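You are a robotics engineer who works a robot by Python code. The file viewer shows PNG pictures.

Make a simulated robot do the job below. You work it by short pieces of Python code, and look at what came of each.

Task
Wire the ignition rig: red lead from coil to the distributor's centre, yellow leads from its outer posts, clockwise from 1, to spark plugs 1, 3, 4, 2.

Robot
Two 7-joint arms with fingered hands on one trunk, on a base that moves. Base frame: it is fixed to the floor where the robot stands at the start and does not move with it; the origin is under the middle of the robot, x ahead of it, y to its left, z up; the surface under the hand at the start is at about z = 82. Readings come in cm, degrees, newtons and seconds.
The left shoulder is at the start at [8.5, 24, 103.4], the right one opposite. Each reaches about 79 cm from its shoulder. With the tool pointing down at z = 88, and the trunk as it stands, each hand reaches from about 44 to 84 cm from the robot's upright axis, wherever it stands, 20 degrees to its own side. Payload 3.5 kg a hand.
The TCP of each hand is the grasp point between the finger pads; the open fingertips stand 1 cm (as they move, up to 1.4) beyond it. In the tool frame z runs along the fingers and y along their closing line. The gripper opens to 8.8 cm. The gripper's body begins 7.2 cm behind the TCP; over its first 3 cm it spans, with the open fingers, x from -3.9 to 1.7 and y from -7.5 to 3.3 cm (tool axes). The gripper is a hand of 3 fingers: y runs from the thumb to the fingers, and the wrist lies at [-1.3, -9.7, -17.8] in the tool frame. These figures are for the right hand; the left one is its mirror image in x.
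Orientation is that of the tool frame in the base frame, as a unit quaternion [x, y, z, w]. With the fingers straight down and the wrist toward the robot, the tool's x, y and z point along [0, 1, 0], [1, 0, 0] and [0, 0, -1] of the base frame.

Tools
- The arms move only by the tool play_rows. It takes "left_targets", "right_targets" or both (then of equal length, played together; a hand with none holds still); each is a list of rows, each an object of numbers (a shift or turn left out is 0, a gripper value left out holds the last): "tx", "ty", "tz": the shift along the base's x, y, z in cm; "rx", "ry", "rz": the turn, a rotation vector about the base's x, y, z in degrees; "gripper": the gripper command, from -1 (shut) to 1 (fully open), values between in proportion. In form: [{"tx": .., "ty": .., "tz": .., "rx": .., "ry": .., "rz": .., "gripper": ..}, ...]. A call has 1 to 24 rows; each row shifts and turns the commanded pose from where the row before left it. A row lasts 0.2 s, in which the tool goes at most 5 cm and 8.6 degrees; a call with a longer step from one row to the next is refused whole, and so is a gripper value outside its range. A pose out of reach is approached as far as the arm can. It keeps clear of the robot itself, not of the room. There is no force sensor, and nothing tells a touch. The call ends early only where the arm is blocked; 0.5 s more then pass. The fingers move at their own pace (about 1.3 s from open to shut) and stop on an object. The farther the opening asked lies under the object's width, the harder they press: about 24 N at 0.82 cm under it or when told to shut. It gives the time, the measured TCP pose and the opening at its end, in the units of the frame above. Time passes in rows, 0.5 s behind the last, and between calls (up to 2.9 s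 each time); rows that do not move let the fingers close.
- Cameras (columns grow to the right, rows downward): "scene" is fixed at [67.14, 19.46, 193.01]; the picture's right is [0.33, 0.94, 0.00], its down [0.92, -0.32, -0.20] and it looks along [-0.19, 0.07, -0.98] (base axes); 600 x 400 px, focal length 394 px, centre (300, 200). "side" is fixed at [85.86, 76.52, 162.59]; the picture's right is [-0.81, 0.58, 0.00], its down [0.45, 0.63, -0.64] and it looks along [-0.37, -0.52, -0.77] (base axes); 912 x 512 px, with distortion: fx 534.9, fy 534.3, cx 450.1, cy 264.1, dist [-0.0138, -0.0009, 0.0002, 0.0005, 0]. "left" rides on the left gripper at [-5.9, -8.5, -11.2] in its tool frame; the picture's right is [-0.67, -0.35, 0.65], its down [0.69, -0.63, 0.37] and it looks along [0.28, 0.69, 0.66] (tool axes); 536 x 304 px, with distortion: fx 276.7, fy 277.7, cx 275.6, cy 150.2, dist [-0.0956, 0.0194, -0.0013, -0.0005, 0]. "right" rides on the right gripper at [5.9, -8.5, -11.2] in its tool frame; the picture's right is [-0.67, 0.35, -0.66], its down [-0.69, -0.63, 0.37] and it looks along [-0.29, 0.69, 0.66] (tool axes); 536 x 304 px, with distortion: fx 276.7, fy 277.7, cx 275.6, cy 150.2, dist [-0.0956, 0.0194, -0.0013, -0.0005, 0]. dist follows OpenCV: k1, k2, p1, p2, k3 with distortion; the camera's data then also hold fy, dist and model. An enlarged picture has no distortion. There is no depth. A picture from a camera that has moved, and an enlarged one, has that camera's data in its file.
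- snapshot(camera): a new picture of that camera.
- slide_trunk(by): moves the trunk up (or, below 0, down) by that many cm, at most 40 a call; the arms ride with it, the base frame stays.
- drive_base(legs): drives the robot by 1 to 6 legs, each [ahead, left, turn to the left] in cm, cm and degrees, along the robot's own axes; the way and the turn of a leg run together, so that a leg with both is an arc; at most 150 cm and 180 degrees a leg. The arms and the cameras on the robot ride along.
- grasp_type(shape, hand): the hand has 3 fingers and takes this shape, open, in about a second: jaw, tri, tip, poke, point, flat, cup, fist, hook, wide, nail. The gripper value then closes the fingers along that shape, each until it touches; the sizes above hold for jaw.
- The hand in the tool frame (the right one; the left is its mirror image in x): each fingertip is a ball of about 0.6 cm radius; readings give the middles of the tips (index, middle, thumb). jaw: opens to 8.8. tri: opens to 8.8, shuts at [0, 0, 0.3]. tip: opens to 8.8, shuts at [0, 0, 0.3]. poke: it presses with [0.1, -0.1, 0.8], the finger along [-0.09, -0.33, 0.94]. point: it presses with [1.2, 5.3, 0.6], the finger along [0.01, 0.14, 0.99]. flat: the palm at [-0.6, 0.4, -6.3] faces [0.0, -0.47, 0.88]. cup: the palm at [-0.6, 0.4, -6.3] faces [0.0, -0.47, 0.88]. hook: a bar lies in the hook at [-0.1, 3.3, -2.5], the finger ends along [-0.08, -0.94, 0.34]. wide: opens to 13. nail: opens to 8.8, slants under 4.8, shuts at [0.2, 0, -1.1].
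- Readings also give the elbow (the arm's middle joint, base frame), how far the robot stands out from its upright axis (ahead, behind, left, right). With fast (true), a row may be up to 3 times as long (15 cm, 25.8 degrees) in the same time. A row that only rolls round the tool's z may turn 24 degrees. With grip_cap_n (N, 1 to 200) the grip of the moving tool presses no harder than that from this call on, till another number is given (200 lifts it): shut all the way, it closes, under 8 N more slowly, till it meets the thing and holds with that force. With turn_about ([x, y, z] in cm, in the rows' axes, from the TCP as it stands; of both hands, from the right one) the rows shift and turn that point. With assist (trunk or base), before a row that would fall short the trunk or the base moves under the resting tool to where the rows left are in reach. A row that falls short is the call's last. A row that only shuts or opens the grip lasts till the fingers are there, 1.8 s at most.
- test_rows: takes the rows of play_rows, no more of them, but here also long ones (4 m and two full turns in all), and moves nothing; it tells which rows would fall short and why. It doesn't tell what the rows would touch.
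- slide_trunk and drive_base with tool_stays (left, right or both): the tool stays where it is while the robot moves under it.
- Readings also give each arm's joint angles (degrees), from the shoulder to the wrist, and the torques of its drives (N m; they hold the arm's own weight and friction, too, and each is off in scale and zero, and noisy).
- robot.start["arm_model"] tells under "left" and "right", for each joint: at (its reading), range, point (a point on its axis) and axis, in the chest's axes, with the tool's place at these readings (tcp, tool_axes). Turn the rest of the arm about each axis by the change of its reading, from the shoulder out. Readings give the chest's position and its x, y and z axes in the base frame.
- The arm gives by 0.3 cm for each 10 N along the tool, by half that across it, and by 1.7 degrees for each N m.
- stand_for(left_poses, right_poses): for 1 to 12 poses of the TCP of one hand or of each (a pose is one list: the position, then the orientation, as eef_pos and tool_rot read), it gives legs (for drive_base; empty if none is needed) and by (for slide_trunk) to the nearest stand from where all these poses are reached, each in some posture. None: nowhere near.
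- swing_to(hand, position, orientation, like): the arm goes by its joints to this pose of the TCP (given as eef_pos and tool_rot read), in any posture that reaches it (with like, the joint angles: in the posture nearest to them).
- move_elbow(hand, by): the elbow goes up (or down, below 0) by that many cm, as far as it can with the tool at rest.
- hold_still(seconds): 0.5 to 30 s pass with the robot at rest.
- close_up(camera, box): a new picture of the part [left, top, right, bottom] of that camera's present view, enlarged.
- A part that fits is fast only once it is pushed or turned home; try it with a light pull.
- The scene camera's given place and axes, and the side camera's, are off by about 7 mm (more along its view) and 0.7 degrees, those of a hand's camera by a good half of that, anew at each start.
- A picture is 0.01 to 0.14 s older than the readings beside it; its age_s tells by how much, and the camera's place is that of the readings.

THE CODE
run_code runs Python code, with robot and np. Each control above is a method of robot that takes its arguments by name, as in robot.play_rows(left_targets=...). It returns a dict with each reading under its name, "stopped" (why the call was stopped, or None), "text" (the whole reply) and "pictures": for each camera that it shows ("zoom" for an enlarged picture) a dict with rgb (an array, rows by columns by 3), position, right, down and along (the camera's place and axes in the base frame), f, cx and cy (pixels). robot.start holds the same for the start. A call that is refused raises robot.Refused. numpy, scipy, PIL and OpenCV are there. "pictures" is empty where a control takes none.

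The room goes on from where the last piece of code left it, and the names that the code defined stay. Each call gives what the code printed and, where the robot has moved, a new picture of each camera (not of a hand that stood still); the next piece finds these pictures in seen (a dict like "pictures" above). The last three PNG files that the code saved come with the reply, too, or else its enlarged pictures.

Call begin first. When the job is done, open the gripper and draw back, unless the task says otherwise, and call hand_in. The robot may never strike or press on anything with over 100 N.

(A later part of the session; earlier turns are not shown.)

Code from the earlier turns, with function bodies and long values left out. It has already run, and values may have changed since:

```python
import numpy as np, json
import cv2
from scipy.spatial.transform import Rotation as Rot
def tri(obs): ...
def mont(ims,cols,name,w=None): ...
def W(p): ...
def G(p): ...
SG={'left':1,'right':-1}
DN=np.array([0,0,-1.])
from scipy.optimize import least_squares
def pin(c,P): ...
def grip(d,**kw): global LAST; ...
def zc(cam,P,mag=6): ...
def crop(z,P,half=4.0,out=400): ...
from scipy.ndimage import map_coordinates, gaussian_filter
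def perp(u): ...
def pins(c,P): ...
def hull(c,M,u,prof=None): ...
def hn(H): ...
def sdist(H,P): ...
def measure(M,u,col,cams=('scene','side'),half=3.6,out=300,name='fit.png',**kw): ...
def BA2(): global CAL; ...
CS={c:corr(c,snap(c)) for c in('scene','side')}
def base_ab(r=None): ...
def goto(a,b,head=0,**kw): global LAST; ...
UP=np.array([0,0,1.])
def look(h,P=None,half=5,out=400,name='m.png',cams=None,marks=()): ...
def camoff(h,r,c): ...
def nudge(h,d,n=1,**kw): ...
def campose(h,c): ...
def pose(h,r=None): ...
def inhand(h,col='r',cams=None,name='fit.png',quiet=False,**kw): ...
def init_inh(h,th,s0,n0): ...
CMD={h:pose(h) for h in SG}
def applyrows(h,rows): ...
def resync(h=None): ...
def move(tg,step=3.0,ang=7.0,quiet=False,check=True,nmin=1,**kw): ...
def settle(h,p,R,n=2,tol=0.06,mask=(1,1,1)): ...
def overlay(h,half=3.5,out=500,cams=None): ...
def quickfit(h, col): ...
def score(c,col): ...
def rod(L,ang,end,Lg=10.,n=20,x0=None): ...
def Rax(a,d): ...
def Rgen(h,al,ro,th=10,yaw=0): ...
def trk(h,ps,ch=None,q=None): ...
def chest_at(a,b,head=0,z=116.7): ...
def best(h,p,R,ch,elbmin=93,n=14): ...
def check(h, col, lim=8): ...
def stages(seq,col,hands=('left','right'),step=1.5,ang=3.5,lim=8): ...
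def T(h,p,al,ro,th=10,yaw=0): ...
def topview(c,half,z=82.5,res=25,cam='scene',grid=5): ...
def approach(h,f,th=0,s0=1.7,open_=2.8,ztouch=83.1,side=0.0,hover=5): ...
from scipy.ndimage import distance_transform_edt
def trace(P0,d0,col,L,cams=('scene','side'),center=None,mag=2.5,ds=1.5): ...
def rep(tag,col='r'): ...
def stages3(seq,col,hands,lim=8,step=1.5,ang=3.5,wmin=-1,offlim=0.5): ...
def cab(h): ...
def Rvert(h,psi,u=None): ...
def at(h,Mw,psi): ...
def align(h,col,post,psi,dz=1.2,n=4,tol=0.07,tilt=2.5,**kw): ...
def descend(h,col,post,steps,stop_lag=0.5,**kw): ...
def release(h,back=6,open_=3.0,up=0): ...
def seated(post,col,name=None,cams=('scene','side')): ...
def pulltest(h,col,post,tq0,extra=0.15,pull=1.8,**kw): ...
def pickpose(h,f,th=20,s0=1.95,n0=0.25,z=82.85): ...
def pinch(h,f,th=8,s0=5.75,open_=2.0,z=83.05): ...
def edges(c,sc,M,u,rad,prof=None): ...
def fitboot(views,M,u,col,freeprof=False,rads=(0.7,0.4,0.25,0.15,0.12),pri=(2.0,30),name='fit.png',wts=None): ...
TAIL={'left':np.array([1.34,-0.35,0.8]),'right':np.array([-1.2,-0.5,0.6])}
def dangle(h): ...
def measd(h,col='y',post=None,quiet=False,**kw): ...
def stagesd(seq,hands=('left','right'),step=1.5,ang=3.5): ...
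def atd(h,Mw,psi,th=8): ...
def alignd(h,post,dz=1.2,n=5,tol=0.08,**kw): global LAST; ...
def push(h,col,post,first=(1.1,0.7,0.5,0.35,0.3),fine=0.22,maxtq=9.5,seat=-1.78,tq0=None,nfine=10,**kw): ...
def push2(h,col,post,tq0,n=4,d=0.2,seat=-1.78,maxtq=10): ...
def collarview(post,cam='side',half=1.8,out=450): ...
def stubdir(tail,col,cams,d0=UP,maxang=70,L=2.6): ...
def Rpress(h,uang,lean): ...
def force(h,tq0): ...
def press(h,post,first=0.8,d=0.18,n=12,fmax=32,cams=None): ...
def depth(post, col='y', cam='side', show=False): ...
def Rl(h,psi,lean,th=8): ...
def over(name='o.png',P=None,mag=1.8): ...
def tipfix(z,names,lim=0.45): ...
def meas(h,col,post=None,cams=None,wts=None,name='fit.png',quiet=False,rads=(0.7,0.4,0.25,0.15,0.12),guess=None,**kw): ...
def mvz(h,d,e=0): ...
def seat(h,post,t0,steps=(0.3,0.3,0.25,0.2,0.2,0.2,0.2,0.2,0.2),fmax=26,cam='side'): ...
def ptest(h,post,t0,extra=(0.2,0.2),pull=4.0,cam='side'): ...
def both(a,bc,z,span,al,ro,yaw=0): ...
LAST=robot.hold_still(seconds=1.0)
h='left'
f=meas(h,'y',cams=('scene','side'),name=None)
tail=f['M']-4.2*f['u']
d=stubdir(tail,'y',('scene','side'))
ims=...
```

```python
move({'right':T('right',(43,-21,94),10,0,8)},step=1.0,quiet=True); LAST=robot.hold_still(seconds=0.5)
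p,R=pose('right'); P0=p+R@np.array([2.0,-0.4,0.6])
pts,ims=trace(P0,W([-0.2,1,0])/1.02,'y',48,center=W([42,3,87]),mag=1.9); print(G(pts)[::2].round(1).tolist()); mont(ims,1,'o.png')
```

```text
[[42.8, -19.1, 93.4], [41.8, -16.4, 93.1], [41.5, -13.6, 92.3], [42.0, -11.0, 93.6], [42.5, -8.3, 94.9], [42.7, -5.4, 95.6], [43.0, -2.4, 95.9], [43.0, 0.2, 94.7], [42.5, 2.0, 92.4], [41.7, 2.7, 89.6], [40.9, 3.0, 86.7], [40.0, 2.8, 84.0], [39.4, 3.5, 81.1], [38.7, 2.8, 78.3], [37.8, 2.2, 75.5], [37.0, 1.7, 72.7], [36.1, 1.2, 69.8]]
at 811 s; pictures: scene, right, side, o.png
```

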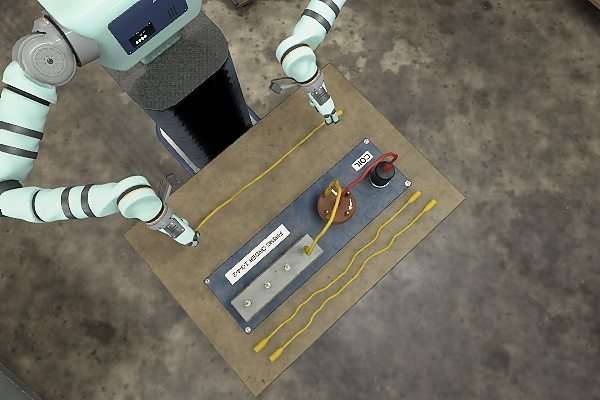

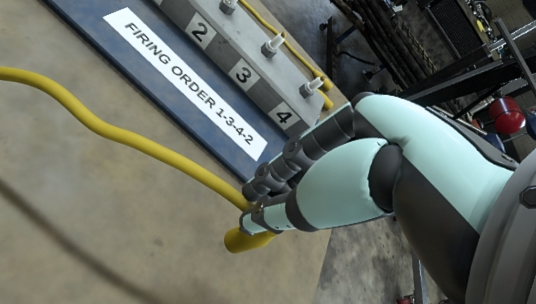

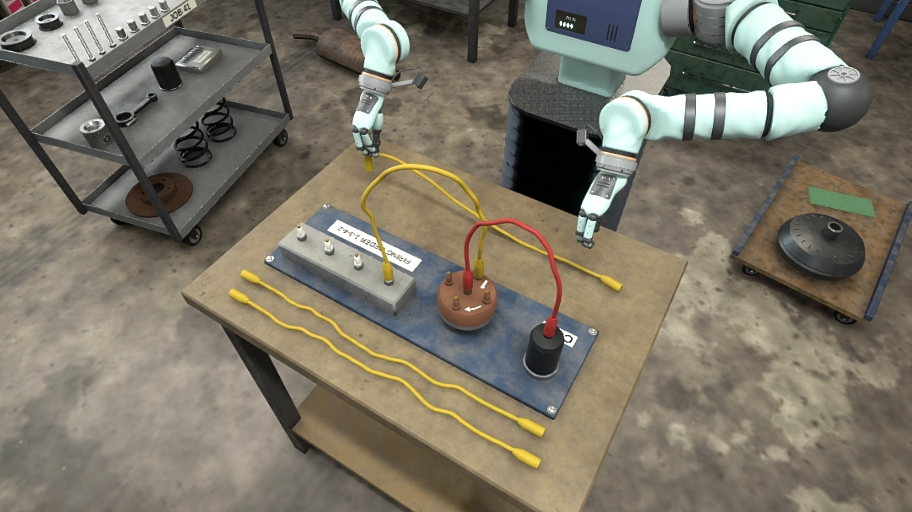

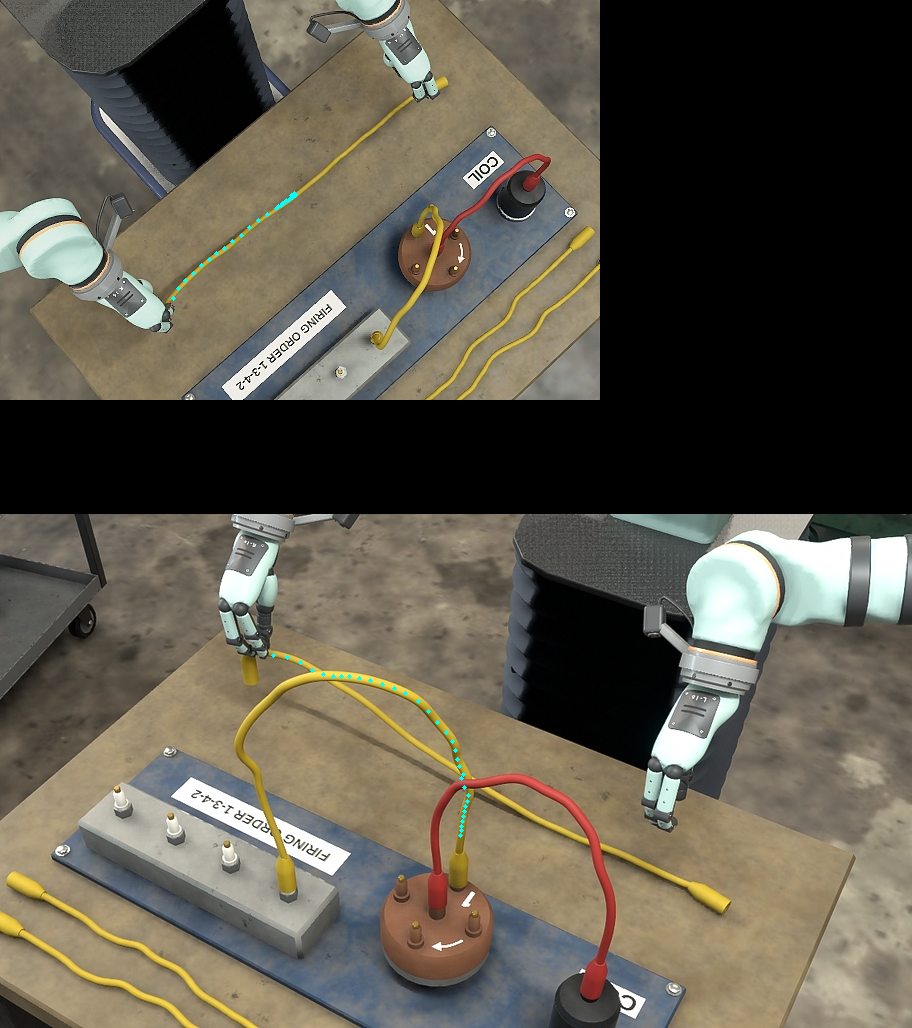

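```python
def trace(P0,d0,col,L,cams=('scene','side'),center=None,mag=2.5,ds=1.5,stiff=0.03,lim0=1.4,lim=0.6,zs=None):
    zs=zs or[zc(c,center,mag if c in CS else 1.01) for c in cams]; Ds=[]
    for z in zs:
        m=score(z,col)>0; D=gaussian_filter(distance_transform_edt(m)-distance_transform_edt(~m),1.0); Ds.append(D)
    pts=[np.array(P0)];d=np.array(d0)/np.linalg.norm(d0)
    for k in range(int(L/ds)):
        a,b=perp(d); l=lim0 if k==0 else lim
        g=np.linspace(-l,l,41); X,Y=np.meshgrid(g,g); V=d+X.ravel()[:,None]*a+Y.ravel()[:,None]*b; V/=np.linalg.norm(V,axis=1)[:,None]
        sc=-stiff*(X.ravel()**2+Y.ravel()**2)
        for z,D in zip(zs,Ds):
            for t in(0.6,1.0,1.4,2.0):
                uv=pins(z,pts[-1]+ds*t*V); v=map_coordinates(D,[uv[:,1],uv[:,0]],order=1,mode='nearest')*pin(z,pts[-1])[1]/z['f']; sc=sc+np.clip(v,-0.6,0.36)*(0.5 if t>1.5 else 1)
        d=V[np.argmax(sc)]; pts.append(pts[-1]+ds*d)
    pts=np.array(pts); ims=[]
    for z in zs:
        im=z['rgb'].copy()
        for uv in pins(z,pts): cv2.circle(im,(int(uv[0]),int(uv[1])),2,(0,255,255),-1)
        ims.append(im)
    return pts,ims
pts,ims=trace(W([41.8,-16.4,93.1]),W([-0.1,1,-0.3]),'y',45,center=W([42,3,87]),mag=1.9,stiff=1.5,lim0=0.3,lim=0.3); print(G(pts)[::2].round(1).tolist()); mont(ims,1,'o.png')
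```

```text
[[41.8, -16.4, 93.1], [41.5, -13.6, 92.2], [41.3, -10.7, 91.3], [41.3, -7.9, 90.3], [40.8, -5.5, 88.6], [40.4, -3.0, 86.9], [40.5, -0.1, 86.2], [40.7, 2.9, 85.8], [40.5, 5.6, 84.8], [40.2, 8.4, 83.6], [39.9, 11.2, 82.7], [39.8, 14.2, 82.4], [39.8, 17.2, 82.3], [40.0, 20.2, 82.7], [40.0, 23.2, 82.8], [39.9, 26.1, 82.5]]
at 811 s; pictures: o.png
```

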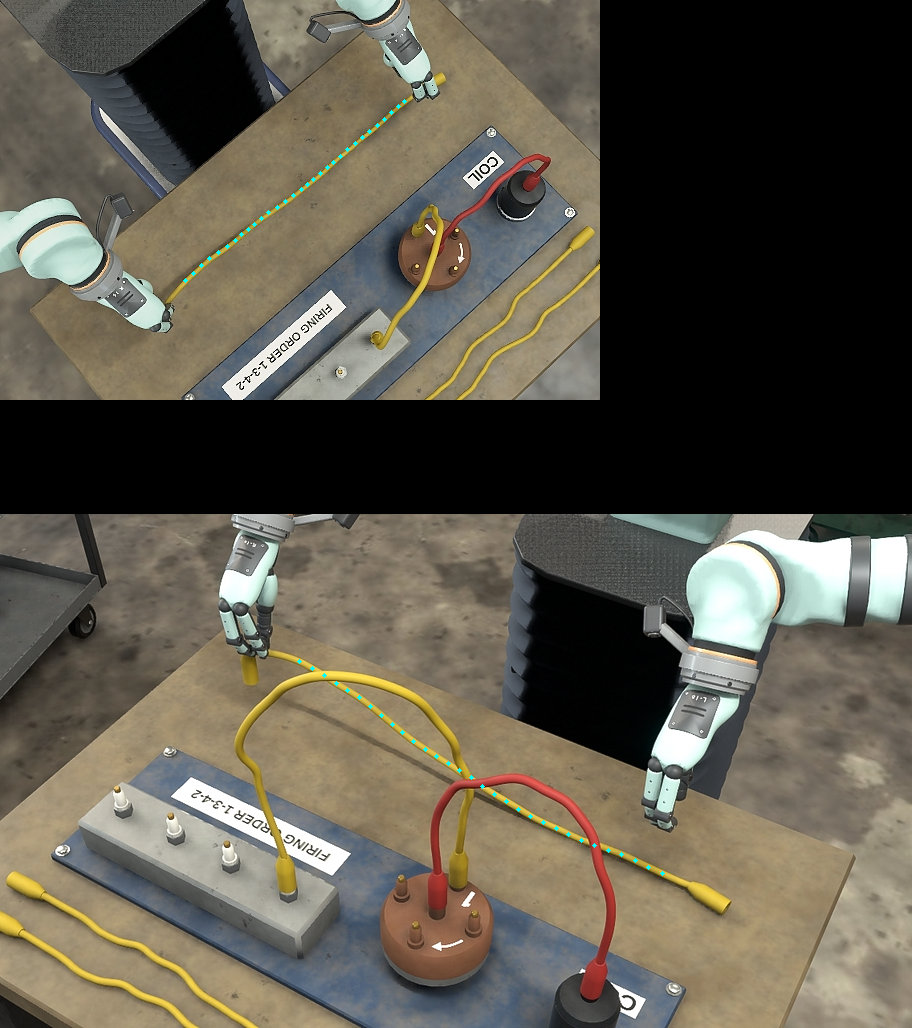

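```python
def fitline(P,d,cams,col='y',L=2.2,name='fit.png',rads=(1.0,0.5,0.3),t0=None,wts=None):
    P=np.array(P,float); d=np.array(d,float)/np.linalg.norm(d)
    zs=[crop(zc(c,P,6 if c in CS else 2),P,4.0,350) for c in cams]; scs=[score(z,col) for z in zs]; ts=np.linspace(-L,L,23) if t0 is None else np.linspace(*t0,23)
    wts=wts or[1]*len(zs)
    for rad in rads:
        obs=[]
        for z,sc in zip(zs,scs):
            o=[]; u0=pins(z,np.array([P,P+0.2*d])); e=u0[1]-u0[0]; n=np.array([-e[1],e[0]])/np.linalg.norm(e)
            for t in ts:
                uv,dep=pin(z,P+t*d); s=z['f']/dep; k=np.arange(-(rad+0.6)*s,(rad+0.6)*s,0.5); q=uv+np.outer(k,n)
                v=map_coordinates(sc,[q[:,1],q[:,0]],order=1,cval=-1); up=np.where((v[:-1]<=0)&(v[1:]>0))[0]; dn=np.where((v[:-1]>0)&(v[1:]<=0))[0]; c=[]
                for i in up:
                    j=dn[dn>i]
                    if len(j) and 0.56<(k[j[0]]-k[i])/s<0.88: c.append((k[j[0]]+k[i])/2+0.25)
                if c: o.append(uv+n*min(c,key=abs))
            obs.append(np.array(o).reshape(-1,2))
        a,b=perp(d)
        def res(x):
            p=P+a*x[0]+b*x[1]; dd=d+a*x[2]/3+b*x[3]/3; r=[x[:2]/3,x[2:]/3]
            for z,o,w in zip(zs,obs,wts):
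                if len(o):
                    u0=pins(z,np.array([p,p+dd])); e=u0[1]-u0[0]; n=np.array([-e[1],e[0]])/np.linalg.norm(e); r.append(w*(o-u0[0])@n*pin(z,p)[1]/z['f']/0.08)
            return np.concatenate(r)
        x=least_squares(res,np.zeros(4),loss='soft_l1',bounds=(-1.6*rad,1.6*rad),max_nfev=30).x
        P=P+a*x[0]+b*x[1]; d=d+a*x[2]/3+b*x[3]/3; d/=np.linalg.norm(d)
    ims=[]
    for z,o in zip(zs,obs):
        im=z['rgb'].copy(); u0=pins(z,np.array([P+ts[0]*d,P+ts[-1]*d])); cv2.line(im,tuple(int(v) for v in u0[0]),tuple(int(v) for v in u0[1]),(0,255,255),1)
        for q in o: cv2.circle(im,(int(q[0]),int(q[1])),1,(255,0,255),-1)
        ims.append(im)
    if name: mont(ims,len(ims),name)
    return P,d,[len(o) for o in obs],ims
def alongR(Rn,d,th=0,h='left'):
    # turn Rn the least so that the cable direction d (toward the boot or away) lies along the tool's x
    t=np.radians(th); u=Rn@np.array([SG[h]*np.cos(t),0,np.sin(t)]); d=d*np.sign(d@u); w=np.cross(u,d); s=np.linalg.norm(w)
    return Rot.from_rotvec(w/max(s,1e-9)*np.arcsin(min(1,s))).as_matrix()@Rn
GP=np.array([0,-0.35,0.25])
P,d,n,_=fitline(W([40.8,-5.5,88.6]),W([-0.15,0.82,-0.55]),('scene','side')); print(G(P),G(d),n)
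Rg=alongR(Rgen('left',35,10,8),d); pg=P-Rg@GP; print(G(Rg.T))
trk('left',[T('left',(41,12,97),20,5,8),(pg-5*Rg[:,2],Rg),(pg,Rg)])
```

```text
[40.8  -5.5  88.59] [-0.16  0.79 -0.6 ] [23, 23]
[[-0.16  0.79 -0.6 ]
 [ 0.97  0.24  0.06]
 [ 0.19 -0.57 -0.8 ]]
   [41. 12. 97.] [ 80.  52. -74. 122.  67. -89. 124.] step 3 marg 21 elb [ 24.  45. 116.] wr [ 30.  17. 113.]
   [40. -2. 93.] [ 69.  28. -73. 110.  43. -89. 150.] step 5 marg 21 elb [ 26.  35. 106.] wr [ 27.   6. 106.]
   [41. -5. 89.] [ 67.  21. -74. 100.  36. -84. 148.] step 5 marg 22 elb [ 25.  32. 103.] wr [ 28.   4. 102.]
at 811 s; pictures: fit.png
```

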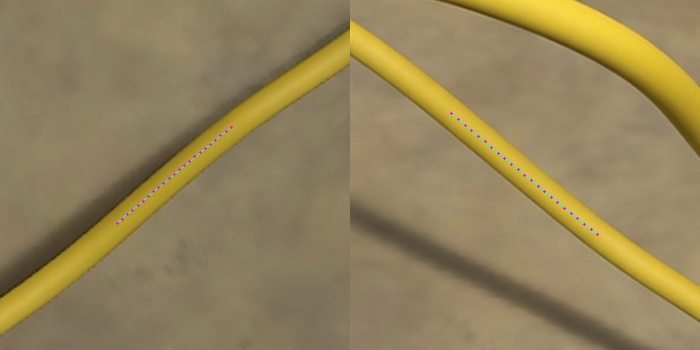

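```python
h='left'
def intool(h,P,d):
    p,R=pose(h); m=R.T@(P-p); u=R.T@d; m=m-u*m[0]/u[0]; return m,u*np.sign(u[0])
move({h:T('left',(41,12,97),20,5,8)},quiet=True)
move({h:(pg-4*Rg[:,2],Rg)},quiet=True)
move({h:(pg,Rg)},step=1.0); print(settle(h,pg,Rg))
P2,d2,n,_=fitline(P,d,('scene','side',h),L=3); print(G(P2),n,intool(h,P2,d2))
```

```text
left at [41.43 12.26 97.48] err [0.43 0.26 0.48] rot 0.3 w 2.49 q [ 82.  53. -74. 122.  68. -89. 124.] elb [ 25.  45. 116.]
left at [41.28 -5.1  89.17] err [0.19 0.18 0.36] rot 0.2 w 2.49 q [ 70.  22. -77. 101.  38. -84. 151.] elb [ 26.  32. 105.]
[-0.08 -0.04 -0.05]
[40.87 -5.55 88.51] [23, 10, 16] (array([ 0.  , -0.21,  0.31]), array([ 1.  , -0.01,  0.03]))
at 818 s; pictures: scene, left, side, fit.png
```

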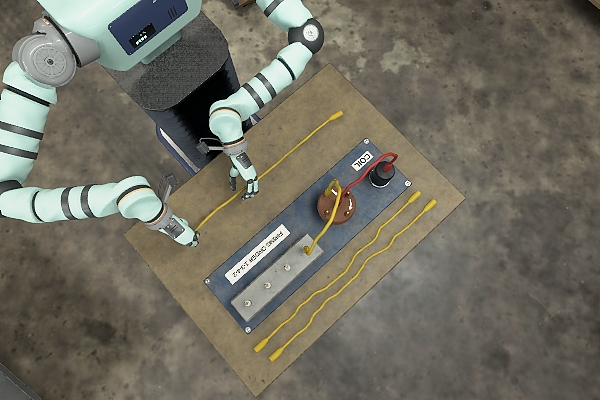

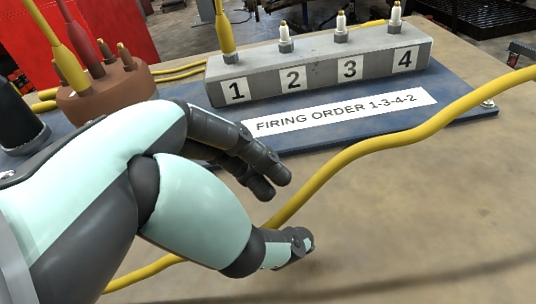

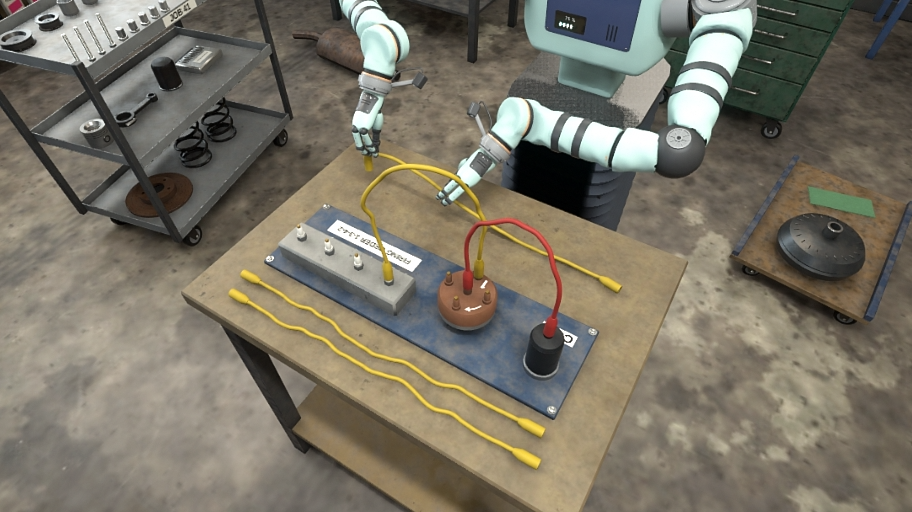

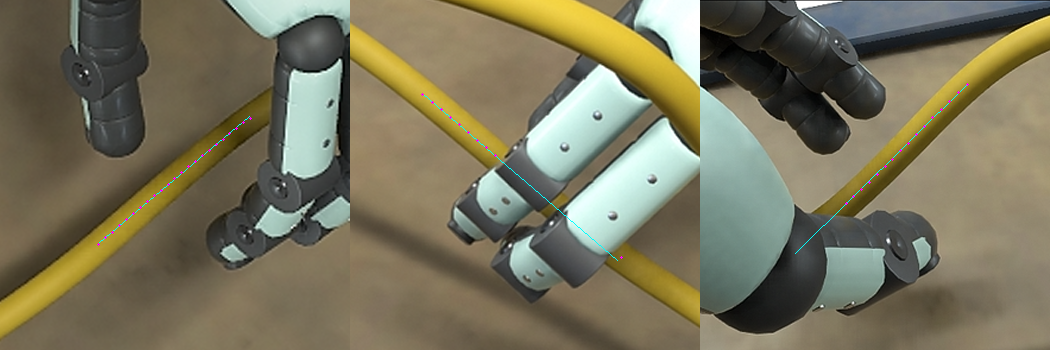

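```python
move({h:(CMD[h][0]+0.1*Rg[:,2],CMD[h][1])},quiet=True,check=False)
grip({h:0},grip_cap_n=10); LAST=robot.hold_still(seconds=0.5)
P3,d3,n,ims=fitline(P2,d2,('scene','side',h),L=3,name=None); print(n,intool(h,P3,d3))
grip({'right':3.0}); LAST=robot.hold_still(seconds=0.5)
move({'right':T('right',(43,-26,101),20,5,8)},step=1.5,quiet=True); LAST=robot.hold_still(seconds=1.0)
mont(ims,3,'fit.png'); over(P=W([43,-14,90]),mag=3)
```

```text
left w 0.0 [[-0.9, 0.27, 0.37], [0.64, 0.37, 0.5], [-0.02, -1.25, 0.43]]
[8, 10, 10] (array([ 0.  , -0.59,  0.33]), array([0.99, 0.12, 0.05]))
right w 3.03 [[0.74, 2.12, 0.33], [-0.65, 2.11, 0.4], [-0.1, -2.17, 0.21]]
(400, 600, 3) (514, 912, 3)
at 825 s; pictures: scene, right, left, side, fit.png, o.png
```

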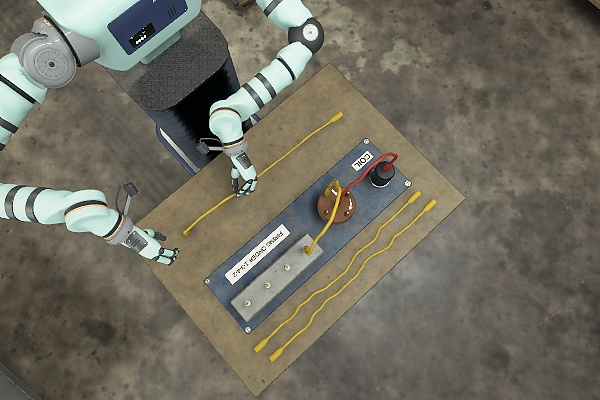

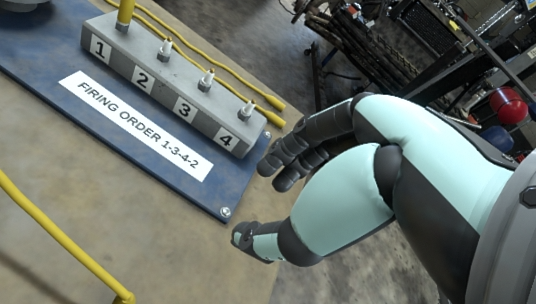

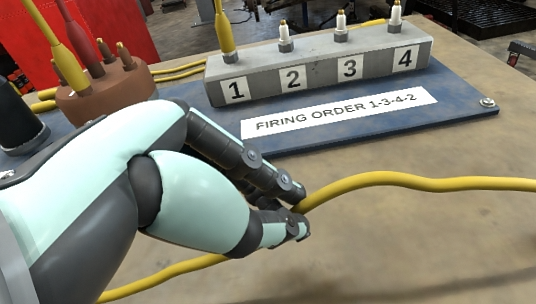

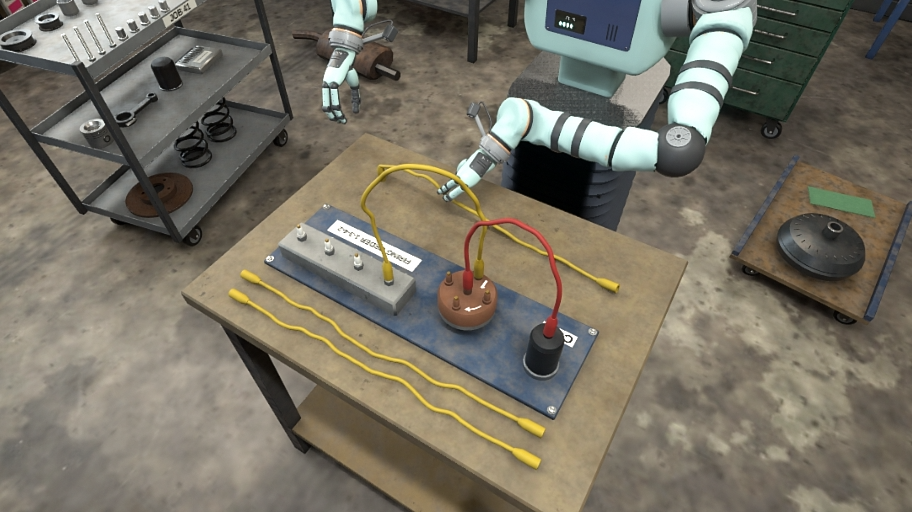

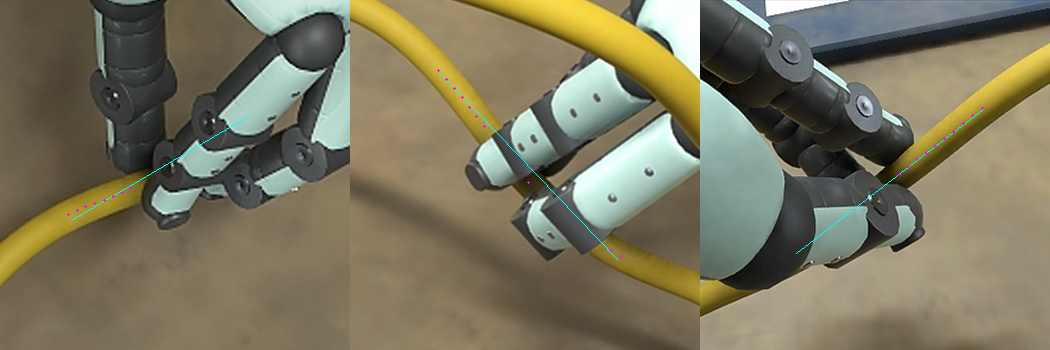

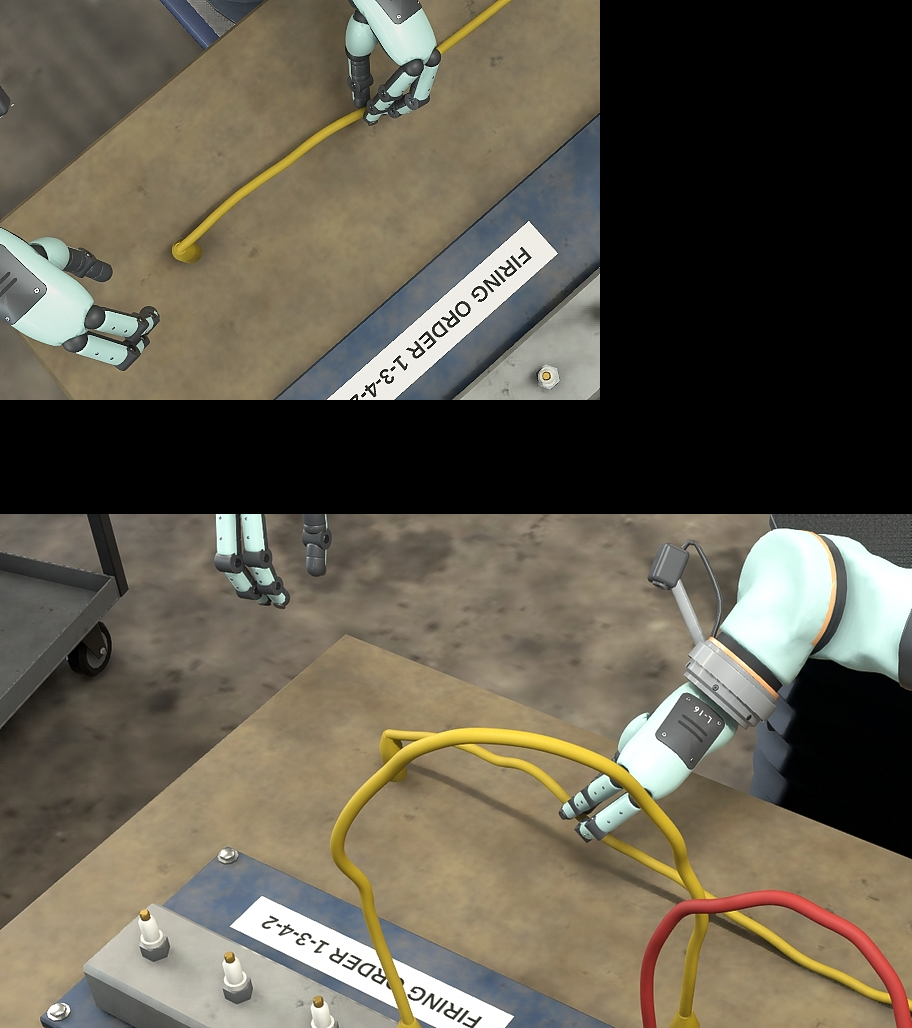

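```python
move({'left':(CMD['left'][0]+3*UP,CMD['left'][1])},step=1.0,quiet=True); LAST=robot.hold_still(seconds=1.5)
a=zc('scene',W([41,-21,87]),6); b=zc('side',W([41,-21,87]),6)
a=crop(a,W([41,-21,87]),6,500); b=crop(b,W([41,-21,87]),6,500); mont([a['rgb'],b['rgb']],2,'m.png')
```

```text
at 829 s; pictures: scene, left, side, m.png
```

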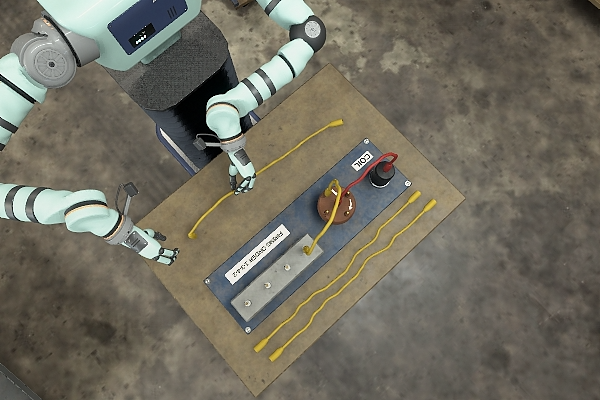

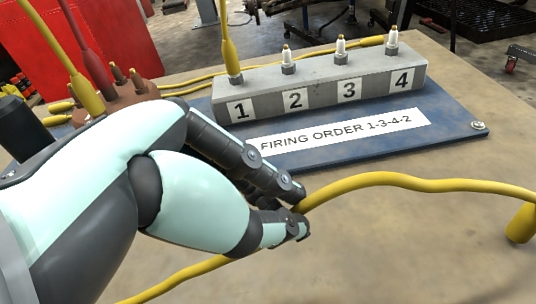

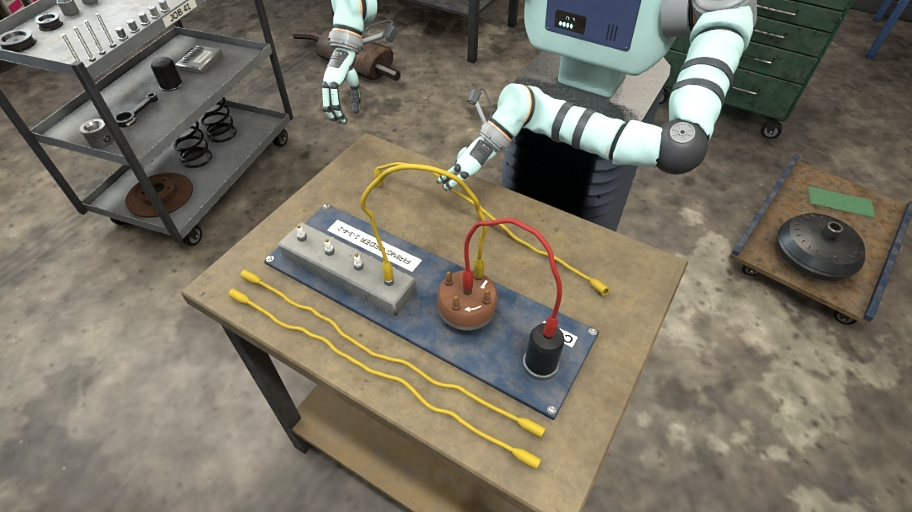

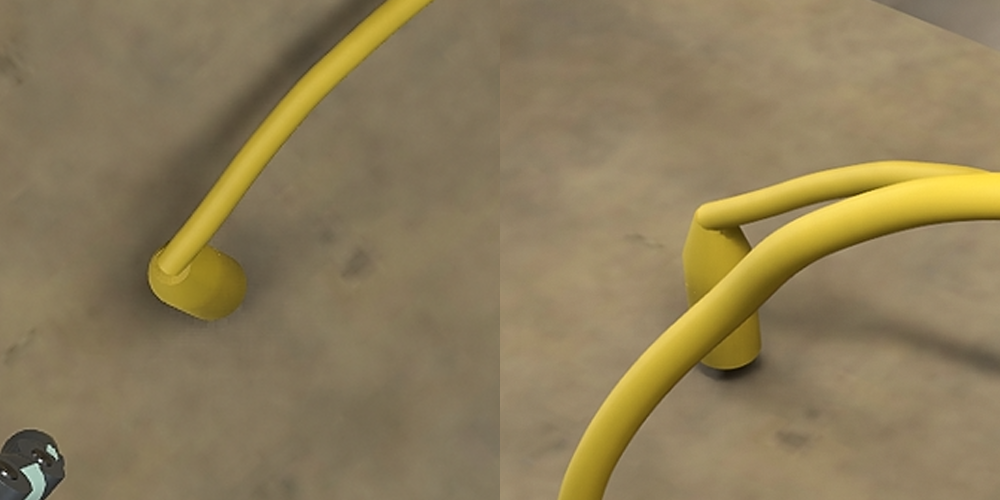

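```python
Tl,r=tri([(a,(172,263)),(b,(209,214))]); Q,r2=tri([(a,(240,170)),(b,(320,182))]); print(G(Tl),r,G(Q),r2)
d0=(Q-Tl)/np.linalg.norm(Q-Tl)
P,d,n,_=fitline(Tl+1.5*d0,d0,('scene','side'),t0=(-0.6,2.0)); print(G(P),G(d),n)
fb=measure(Tl+4.2*DN,DN,'y',name=None); print(G(fb['M']),G(fb['u']),fb['st'],'tail',G(fb['M']-4.2*fb['u']))
h='right'
Rg=alongR(Rgen(h,20,10,8),d,th=0,h=h); pg=P-Rg@GP; print(G(Rg.T), Rg.T@(Tl-pg))
trk(h,[(pg-4*Rg[:,2],Rg),(pg,Rg)])
for hh,(pp,RR_) in(('left',pose('left')),('right',(pg,Rg))): print(hh,'cam',G(pp+RR_@np.array([-5.9*SG[hh],-8.5,-11.2])))
```

```text
[ 40.05 -22.75  86.72] [0.17 0.17] [ 39.77 -19.72  88.74] [0.08 0.08]
[ 40.32 -21.5   87.59] [-0.05  0.83  0.56] [19, 19]
[ 40.35 -22.65  82.59] [ 0.01  0.   -1.  ] [(60, 65), (56, 66)] tail [ 40.29 -22.66  86.79]
[[-0.05  0.83  0.56]
 [ 0.98 -0.05  0.17]
 [ 0.17  0.56 -0.81]] [-1.51 -0.7   0.22]
   [ 40. -24.  91.] [ 14.  82. -28. 116.  62. -22.  67.] step 10 marg 24 elb [  4. -48. 111.] wr [ 28. -34. 103.]
   [ 41. -22.  88.] [ 15.  73. -29. 114.  56. -27.  68.] step 4 marg 27 elb [  4. -47. 107.] wr [ 28. -32. 100.]
left cam [ 31.59  -5.71 103.59]
right cam [ 30.1  -22.56  98.84]
at 831 s; pictures: fit.png
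```

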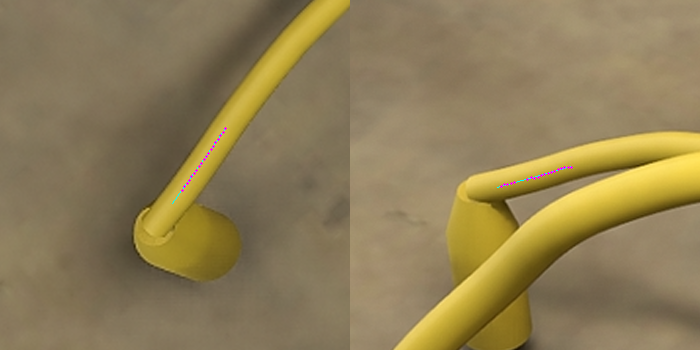

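```python
grip({h:2.4})
move({h:(pg-4*Rg[:,2],Rg)},quiet=True); settle(h,pg-4*Rg[:,2],Rg)
move({h:(CMD[h][0]+4*Rg[:,2],CMD[h][1])},step=1.0,quiet=True); print(settle(h,pg,Rg))
P2,d2,n,_=fitline(P,d,('scene','side',h),t0=(-0.6,2.5)); print(G(P2),n,intool(h,P2,d2))
```

```text
right w 2.25 [[0.72, 1.84, 0.3], [-0.74, 1.76, 0.4], [-0.03, -1.92, 0.26]]
[ 0.07 -0.09  0.01]
[ 40.36 -21.55  87.67] [19, 21, 23] (array([ 0.  , -0.38,  0.21]), array([ 1., -0., -0.]))
at 839 s; pictures: scene, right, side, fit.png
```

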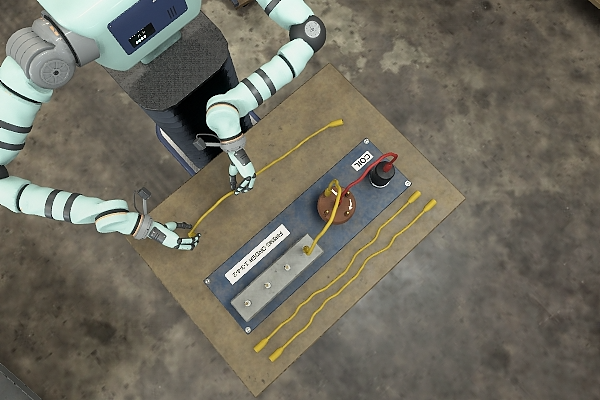

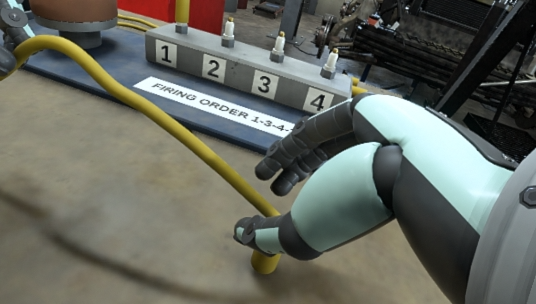

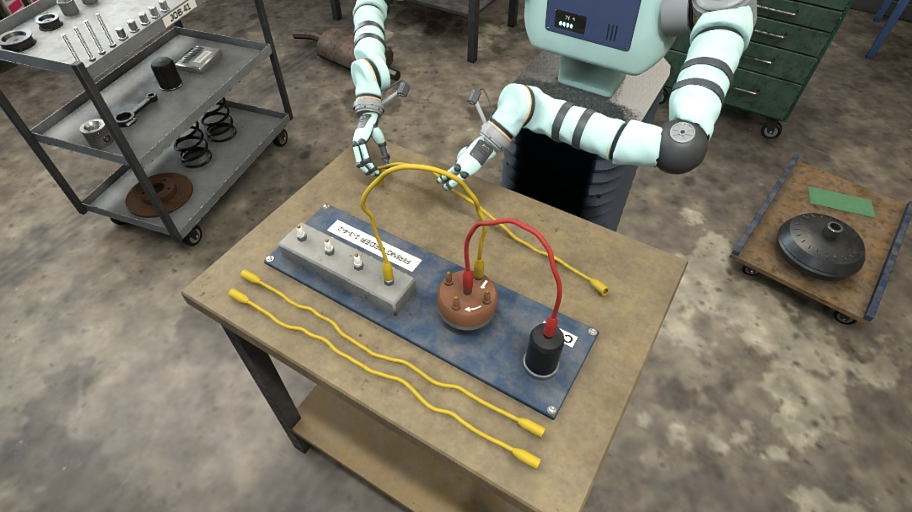

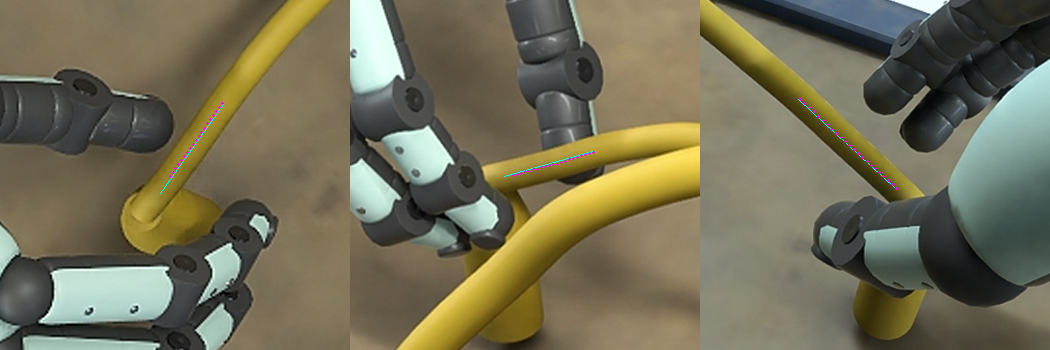

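```python
grip({h:0},grip_cap_n=10); LAST=robot.hold_still(seconds=0.5)
TAIL[h]=np.array([-1.5,-0.45,0.25]); f=measd(h,name=None); ims=f['ims']
move({'left':(CMD['left'][0]-2*UP,CMD['left'][1])},step=1,quiet=True)
grip({'left':3.0})
move({'left':(CMD['left'][0]-6*CMD['left'][1][:,2],CMD['left'][1])},step=1.5,quiet=True)
move({'left':T('left',(40,24,99),20,5,8)},quiet=True)
f=measd(h,name=None); mont(ims+f['ims'],3,'fit.png'); print(LAST['right_fingertips'])
```

```text
right w 0.02 [[0.82, 0.51, 0.44], [-0.77, 0.41, 0.4], [0.02, -1.16, 0.45]]
  right mouth [ 40.38 -22.43  82.35] tilt 1.0 tail [-1.35 -0.5   0.59] moved 0.38 [14, 42, 22] [ 15  73 -29 114  56 -26  68] elb [  4. -47. 107.]
left w 2.79 [[-0.74, 2.06, 0.37], [0.67, 2.09, 0.35], [0.1, -2.21, 0.27]]
left at [40.01 -1.86 94.65] err [0.33 0.14 0.51] rot 0.1 w 2.9 q [ 72.  31. -72. 114.  47. -91. 152.] elb [ 26.  36. 108.]
  right mouth [ 40.57 -22.39  82.47] tilt 2.1 tail [-1.27 -0.32  0.53] moved 0.38 [18, 32, 39] [ 15  73 -29 114  56 -26  68] elb [  4. -47. 107.]
[[0.92, 0.45, 0.3], [-0.52, 0.63, 0.47], [0.04, -1.17, 0.39]]
at 851 s; pictures: scene, right, left, side, fit.png
```

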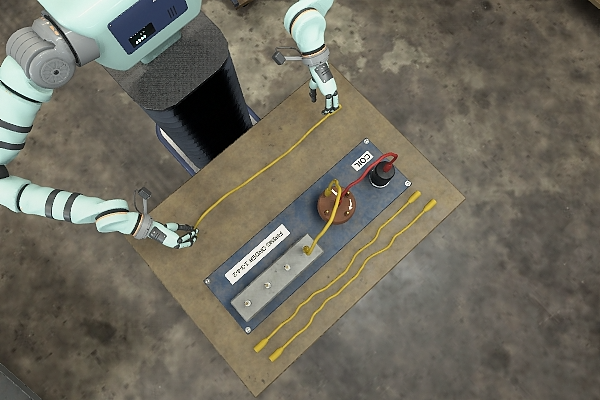

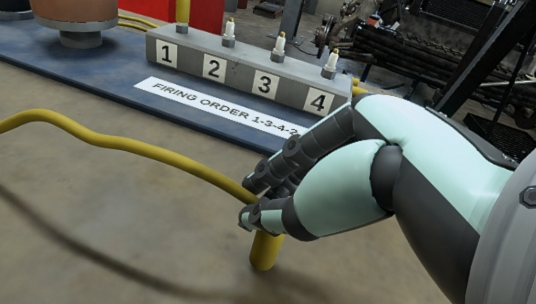

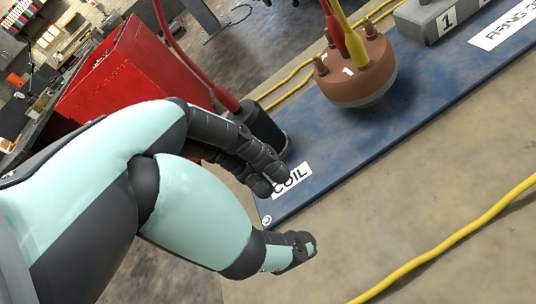

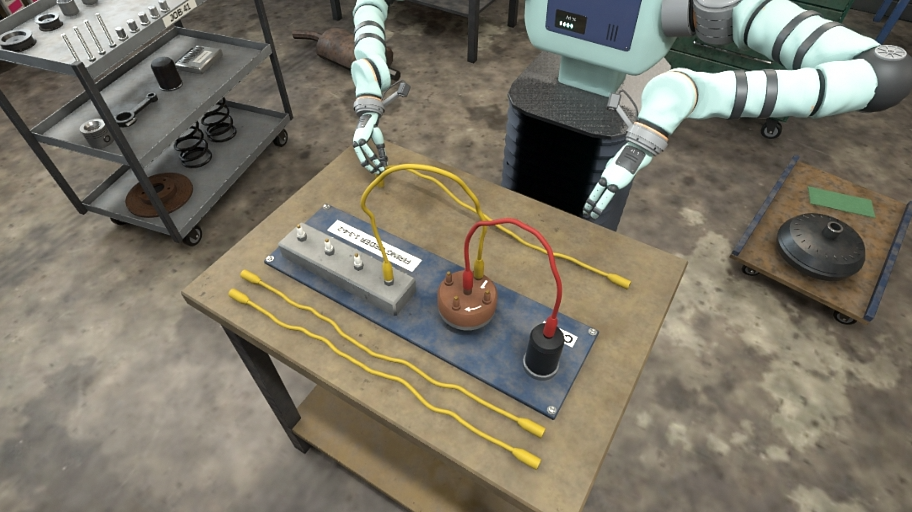

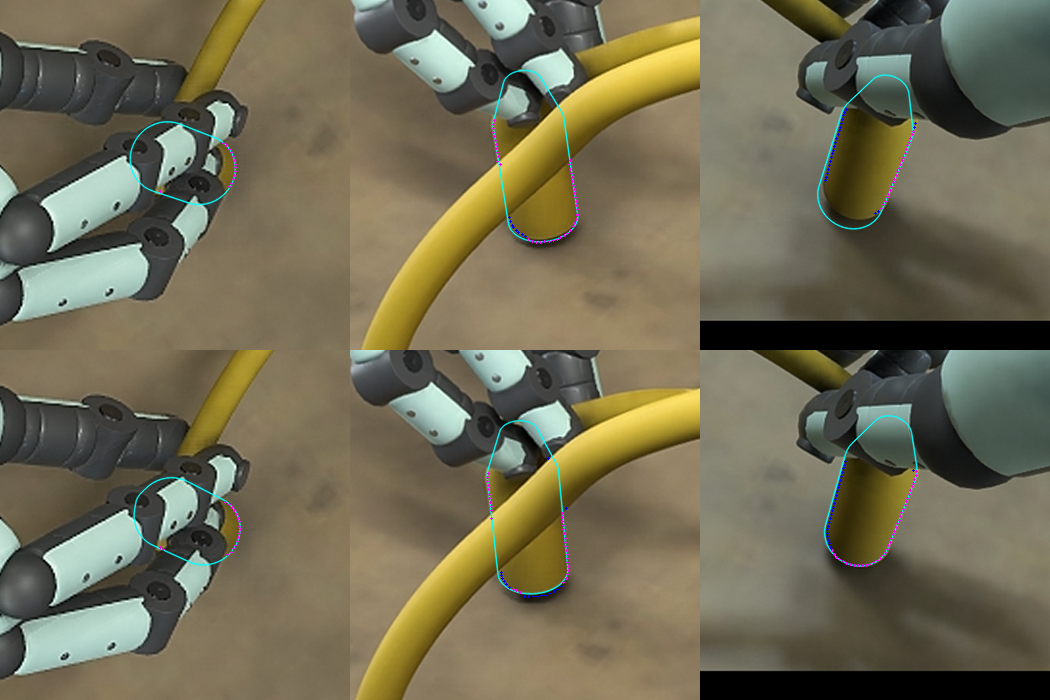

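```python
move({'left':T('left',(38,36,104),25,5,8)},quiet=True)
move({'right':T('right',(42,-20,104),35,8,8)},step=1.5,ang=3,quiet=True)
move({'right':T('right',(43,-17,116),25,8,8)},step=1.5,ang=3,quiet=True); LAST=robot.hold_still(seconds=1.0)
print(LAST['right_fingertips']); over(P=W([42,8,95]),mag=1.6)
```

```text
[[0.92, 0.45, 0.3], [-0.52, 0.63, 0.47], [0.04, -1.17, 0.39]]
(400, 600, 3) (514, 912, 3)
at 860 s; pictures: scene, right, left, side, o.png
```

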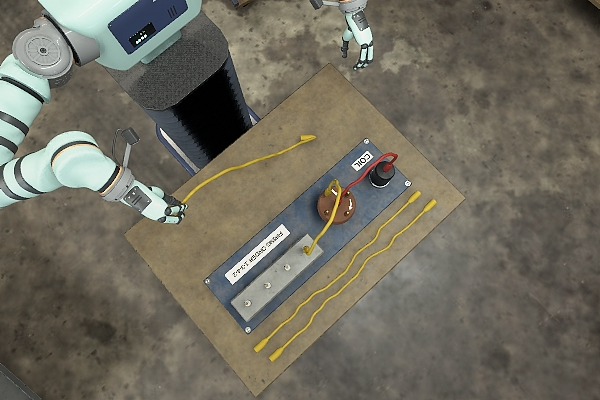

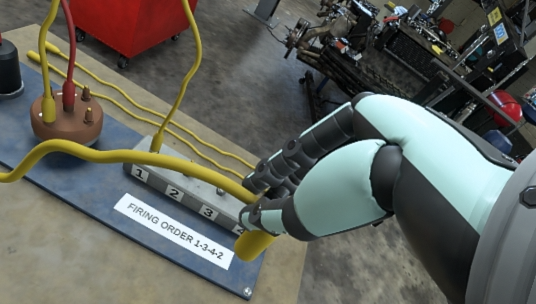

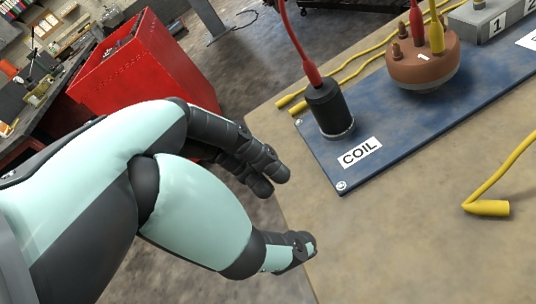

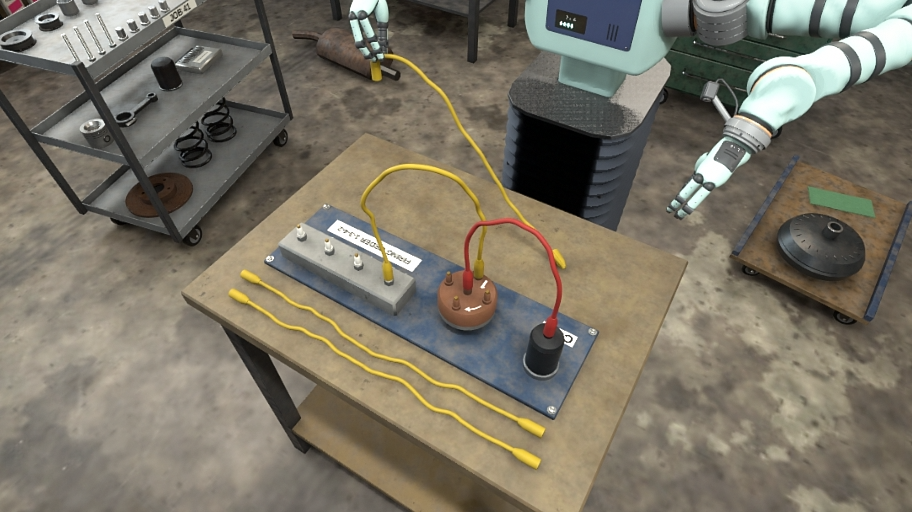

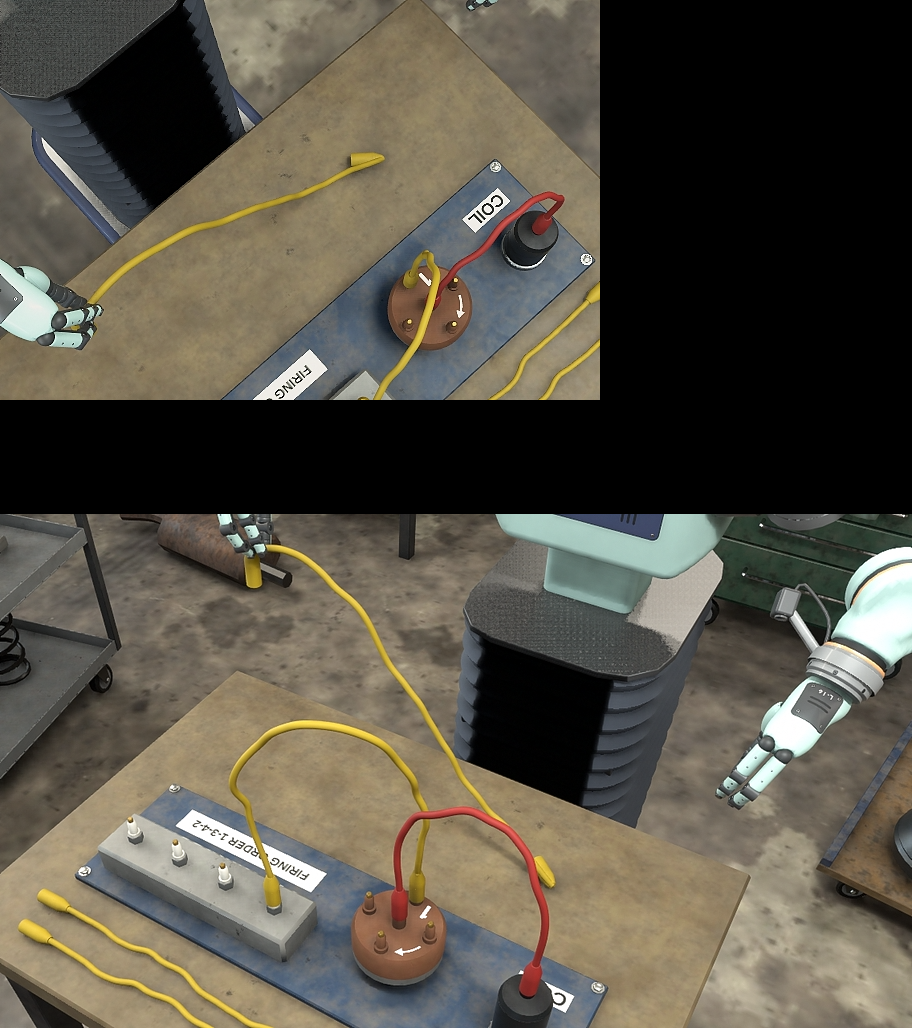

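```python
move({'right':T('right',(43,-14,125),30,8,8)},step=1.0,ang=3,quiet=True); LAST=robot.hold_still(seconds=3.0)
print(LAST['right_fingertips']); C=W([41,20,87])
a=crop(zc('scene',C,4),C,9,500); b=crop(zc('side',C,4),C,9,500); mont([a['rgb'],b['rgb']],2,'m.png')
```

```text
[[0.92, 0.45, 0.3], [-0.52, 0.63, 0.47], [0.04, -1.17, 0.39]]
at 867 s; pictures: scene, right, side, m.png
```

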